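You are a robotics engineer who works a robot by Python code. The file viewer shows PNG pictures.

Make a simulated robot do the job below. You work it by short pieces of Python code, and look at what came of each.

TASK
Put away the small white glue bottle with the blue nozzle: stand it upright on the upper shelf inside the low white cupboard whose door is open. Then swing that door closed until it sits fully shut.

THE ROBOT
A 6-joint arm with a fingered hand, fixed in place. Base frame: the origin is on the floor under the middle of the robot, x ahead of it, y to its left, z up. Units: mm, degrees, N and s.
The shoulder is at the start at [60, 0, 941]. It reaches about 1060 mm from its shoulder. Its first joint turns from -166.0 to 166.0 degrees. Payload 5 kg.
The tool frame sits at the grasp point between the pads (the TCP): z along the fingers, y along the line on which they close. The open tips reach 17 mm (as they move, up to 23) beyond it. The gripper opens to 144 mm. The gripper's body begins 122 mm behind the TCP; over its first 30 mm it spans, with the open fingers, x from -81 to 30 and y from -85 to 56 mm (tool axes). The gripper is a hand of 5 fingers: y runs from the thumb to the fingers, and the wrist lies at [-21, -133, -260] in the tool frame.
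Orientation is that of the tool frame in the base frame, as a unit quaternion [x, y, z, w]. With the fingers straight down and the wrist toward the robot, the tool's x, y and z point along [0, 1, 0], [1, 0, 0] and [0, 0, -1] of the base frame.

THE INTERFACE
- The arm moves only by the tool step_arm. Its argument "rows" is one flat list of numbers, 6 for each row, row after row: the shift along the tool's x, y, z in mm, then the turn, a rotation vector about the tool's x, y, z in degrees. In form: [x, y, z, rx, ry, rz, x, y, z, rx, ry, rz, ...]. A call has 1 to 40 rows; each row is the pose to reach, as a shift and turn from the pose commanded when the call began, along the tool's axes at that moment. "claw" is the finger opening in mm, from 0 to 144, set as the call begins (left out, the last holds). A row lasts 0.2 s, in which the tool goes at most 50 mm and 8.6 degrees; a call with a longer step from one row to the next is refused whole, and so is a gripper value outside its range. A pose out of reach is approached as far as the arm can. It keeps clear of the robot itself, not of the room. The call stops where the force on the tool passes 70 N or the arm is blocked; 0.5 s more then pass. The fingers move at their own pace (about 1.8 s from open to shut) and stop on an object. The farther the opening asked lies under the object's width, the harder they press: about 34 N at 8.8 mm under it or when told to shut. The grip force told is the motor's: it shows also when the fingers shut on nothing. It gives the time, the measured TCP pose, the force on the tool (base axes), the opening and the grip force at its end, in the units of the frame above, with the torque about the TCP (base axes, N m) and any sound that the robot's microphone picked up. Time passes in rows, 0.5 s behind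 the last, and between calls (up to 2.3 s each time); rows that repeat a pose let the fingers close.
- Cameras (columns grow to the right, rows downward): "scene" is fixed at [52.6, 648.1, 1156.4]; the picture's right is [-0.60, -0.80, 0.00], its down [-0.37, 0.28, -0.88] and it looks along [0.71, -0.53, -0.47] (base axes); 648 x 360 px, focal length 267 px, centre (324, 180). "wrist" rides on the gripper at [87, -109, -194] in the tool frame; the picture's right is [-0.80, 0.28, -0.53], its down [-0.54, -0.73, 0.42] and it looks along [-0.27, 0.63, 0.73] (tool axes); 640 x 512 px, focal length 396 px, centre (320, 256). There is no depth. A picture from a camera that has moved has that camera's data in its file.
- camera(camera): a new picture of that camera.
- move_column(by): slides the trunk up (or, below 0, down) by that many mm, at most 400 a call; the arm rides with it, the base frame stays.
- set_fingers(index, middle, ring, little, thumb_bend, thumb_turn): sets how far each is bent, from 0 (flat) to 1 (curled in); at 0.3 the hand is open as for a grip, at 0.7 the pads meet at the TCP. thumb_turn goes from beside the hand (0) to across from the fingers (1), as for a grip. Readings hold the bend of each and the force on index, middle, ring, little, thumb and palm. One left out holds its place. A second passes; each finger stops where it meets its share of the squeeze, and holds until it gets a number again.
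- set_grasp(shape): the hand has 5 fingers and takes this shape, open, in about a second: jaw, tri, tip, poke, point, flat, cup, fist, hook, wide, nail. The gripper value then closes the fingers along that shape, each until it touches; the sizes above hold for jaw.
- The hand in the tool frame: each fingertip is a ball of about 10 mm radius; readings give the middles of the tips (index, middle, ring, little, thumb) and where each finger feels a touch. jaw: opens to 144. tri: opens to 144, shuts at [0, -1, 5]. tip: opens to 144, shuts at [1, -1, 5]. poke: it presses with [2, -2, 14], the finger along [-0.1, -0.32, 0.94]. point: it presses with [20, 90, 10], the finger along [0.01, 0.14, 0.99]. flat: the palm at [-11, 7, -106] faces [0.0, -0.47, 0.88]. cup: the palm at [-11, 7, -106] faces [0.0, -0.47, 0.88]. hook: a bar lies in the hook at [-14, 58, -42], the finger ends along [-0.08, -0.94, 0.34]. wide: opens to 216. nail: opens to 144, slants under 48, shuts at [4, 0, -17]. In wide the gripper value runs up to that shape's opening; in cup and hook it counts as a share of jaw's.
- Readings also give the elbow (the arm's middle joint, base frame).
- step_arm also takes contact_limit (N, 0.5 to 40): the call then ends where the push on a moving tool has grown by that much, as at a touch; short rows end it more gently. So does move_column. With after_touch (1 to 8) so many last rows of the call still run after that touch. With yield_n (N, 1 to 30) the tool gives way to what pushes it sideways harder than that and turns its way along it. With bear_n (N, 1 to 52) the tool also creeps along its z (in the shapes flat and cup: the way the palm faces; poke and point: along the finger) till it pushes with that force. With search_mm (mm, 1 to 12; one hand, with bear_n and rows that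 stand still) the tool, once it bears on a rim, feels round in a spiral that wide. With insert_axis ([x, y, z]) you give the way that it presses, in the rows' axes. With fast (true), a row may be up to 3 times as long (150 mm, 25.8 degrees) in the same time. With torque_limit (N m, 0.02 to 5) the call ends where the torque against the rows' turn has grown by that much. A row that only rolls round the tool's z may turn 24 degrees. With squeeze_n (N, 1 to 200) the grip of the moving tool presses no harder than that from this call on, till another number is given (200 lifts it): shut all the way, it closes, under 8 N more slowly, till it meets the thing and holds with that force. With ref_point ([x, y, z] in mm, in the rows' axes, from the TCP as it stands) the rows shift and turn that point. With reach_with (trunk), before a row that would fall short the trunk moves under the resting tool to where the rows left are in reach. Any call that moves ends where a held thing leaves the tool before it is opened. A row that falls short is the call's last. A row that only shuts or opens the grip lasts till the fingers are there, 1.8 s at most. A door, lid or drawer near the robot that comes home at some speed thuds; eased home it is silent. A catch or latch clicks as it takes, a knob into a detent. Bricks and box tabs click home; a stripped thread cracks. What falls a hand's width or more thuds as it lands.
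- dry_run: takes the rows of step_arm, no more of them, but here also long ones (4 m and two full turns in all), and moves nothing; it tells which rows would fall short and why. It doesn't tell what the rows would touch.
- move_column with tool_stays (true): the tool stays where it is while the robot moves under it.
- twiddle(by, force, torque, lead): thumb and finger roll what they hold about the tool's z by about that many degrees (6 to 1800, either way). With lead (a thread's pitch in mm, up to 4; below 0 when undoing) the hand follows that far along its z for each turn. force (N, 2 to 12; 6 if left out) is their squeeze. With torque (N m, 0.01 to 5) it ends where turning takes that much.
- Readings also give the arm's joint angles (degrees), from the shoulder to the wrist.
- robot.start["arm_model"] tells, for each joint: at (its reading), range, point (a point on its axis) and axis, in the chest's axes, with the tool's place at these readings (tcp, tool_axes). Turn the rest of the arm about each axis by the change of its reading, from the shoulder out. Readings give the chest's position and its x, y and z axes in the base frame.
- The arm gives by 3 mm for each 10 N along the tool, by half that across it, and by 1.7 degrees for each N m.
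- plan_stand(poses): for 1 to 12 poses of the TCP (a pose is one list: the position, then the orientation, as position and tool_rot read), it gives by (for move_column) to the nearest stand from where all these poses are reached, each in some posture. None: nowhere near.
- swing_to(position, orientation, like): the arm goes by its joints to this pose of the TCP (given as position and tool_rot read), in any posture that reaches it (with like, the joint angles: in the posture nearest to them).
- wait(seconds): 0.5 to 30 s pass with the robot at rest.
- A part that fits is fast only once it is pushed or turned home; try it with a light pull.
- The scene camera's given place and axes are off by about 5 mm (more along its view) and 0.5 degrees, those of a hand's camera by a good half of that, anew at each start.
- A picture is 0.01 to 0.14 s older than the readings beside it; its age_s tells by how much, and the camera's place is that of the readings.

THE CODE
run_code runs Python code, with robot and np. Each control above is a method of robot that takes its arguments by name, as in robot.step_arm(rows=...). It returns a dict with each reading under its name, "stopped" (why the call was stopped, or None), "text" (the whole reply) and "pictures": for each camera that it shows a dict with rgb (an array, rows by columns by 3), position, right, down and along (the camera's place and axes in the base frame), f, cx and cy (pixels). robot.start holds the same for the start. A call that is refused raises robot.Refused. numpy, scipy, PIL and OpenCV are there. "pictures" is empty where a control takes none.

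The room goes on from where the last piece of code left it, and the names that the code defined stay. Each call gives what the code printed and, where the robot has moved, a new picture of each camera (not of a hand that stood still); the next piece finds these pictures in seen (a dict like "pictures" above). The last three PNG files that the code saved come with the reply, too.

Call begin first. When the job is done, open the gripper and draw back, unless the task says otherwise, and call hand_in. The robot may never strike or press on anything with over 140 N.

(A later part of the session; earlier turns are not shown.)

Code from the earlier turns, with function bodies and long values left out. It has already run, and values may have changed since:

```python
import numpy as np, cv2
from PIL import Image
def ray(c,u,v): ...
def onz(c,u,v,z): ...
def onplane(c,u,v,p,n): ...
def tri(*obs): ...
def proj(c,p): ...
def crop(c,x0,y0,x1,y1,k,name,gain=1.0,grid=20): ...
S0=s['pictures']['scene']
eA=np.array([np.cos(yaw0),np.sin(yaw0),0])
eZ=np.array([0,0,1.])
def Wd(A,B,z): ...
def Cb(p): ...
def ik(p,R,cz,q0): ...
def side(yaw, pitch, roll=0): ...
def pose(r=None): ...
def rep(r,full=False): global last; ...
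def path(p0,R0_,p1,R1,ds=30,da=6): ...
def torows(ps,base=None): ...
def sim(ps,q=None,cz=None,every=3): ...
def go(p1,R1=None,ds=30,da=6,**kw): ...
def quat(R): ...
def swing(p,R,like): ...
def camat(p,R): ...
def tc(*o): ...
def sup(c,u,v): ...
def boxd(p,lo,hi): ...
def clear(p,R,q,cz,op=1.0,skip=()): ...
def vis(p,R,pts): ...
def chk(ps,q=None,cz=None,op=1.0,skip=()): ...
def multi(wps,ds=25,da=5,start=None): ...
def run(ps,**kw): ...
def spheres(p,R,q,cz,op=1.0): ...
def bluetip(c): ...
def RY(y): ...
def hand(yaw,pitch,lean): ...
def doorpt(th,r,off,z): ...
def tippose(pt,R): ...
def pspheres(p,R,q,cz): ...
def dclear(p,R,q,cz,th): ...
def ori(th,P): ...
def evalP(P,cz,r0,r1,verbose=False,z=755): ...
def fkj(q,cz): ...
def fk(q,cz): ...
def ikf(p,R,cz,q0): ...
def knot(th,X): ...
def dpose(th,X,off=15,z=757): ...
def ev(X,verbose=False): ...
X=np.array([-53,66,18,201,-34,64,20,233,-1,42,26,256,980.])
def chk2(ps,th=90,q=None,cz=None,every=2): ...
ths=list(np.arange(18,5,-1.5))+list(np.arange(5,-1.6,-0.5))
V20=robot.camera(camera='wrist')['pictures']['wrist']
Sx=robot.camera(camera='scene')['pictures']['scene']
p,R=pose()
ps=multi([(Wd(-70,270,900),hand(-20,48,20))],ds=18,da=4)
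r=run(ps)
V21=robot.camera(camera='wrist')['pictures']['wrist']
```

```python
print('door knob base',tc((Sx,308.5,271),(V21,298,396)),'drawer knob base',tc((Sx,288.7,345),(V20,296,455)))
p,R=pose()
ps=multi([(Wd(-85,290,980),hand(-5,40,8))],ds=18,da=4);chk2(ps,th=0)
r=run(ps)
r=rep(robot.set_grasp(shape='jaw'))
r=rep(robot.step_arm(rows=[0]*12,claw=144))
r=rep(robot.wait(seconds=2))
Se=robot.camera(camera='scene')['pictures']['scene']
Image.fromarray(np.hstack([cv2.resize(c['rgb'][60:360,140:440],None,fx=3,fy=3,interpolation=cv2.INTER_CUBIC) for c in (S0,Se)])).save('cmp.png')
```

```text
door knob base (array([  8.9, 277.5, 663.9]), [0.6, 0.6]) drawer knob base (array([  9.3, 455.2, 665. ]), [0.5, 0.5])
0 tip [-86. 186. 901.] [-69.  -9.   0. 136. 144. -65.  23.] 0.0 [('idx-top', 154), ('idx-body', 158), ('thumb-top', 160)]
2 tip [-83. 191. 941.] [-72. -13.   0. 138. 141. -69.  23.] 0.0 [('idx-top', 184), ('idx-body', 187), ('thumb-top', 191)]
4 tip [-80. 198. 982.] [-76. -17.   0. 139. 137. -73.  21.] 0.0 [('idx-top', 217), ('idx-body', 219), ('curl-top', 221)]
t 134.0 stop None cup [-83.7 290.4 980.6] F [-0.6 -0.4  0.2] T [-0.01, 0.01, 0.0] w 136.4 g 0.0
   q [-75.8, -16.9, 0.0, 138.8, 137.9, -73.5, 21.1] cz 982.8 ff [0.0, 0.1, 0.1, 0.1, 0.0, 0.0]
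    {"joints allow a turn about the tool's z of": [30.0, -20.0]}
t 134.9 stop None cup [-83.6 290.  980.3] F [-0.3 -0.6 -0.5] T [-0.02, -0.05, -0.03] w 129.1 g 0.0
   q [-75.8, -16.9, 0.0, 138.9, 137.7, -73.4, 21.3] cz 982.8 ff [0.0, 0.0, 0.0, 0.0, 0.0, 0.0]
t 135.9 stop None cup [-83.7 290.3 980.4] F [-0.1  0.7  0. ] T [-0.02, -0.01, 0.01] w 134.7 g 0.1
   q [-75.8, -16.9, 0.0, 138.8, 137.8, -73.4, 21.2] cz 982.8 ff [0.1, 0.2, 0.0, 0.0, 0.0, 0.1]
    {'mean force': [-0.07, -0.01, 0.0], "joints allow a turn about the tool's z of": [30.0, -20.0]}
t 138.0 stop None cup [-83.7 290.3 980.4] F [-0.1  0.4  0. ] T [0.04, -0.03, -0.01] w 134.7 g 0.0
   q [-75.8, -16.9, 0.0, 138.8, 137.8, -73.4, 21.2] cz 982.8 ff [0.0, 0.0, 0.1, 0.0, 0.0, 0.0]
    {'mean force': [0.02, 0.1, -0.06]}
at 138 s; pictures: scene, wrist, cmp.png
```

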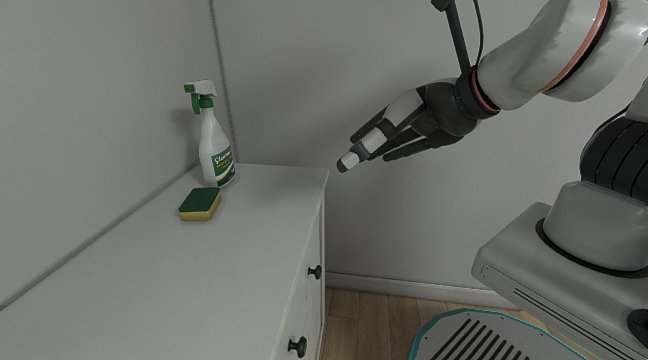

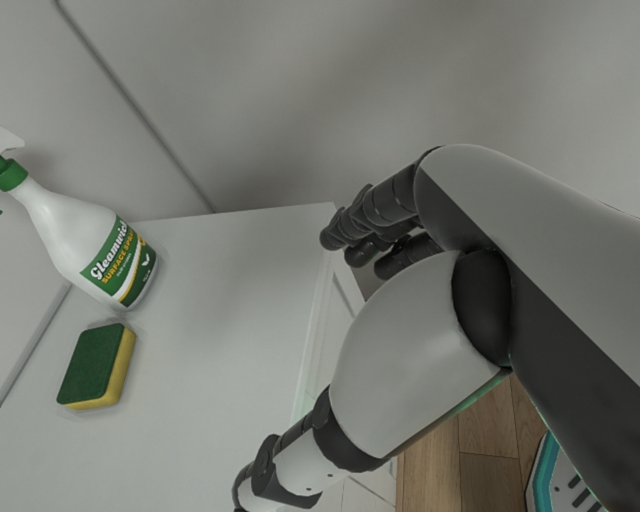

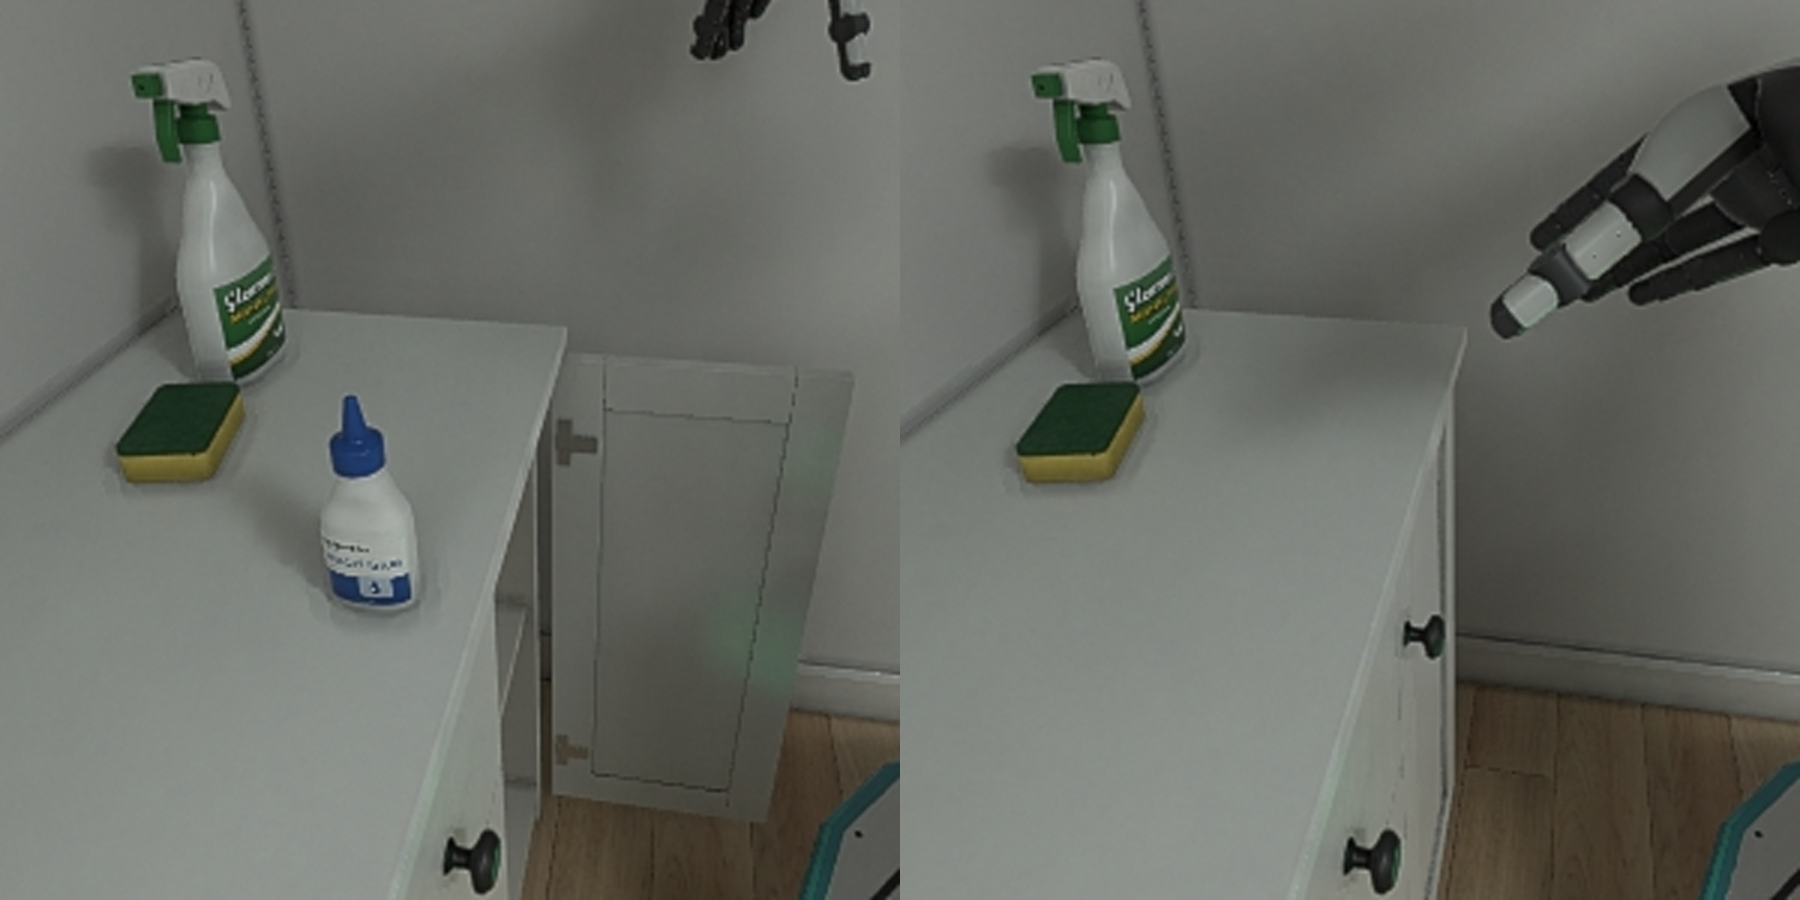

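Request:
hand_in()

```text
Handed in.
```

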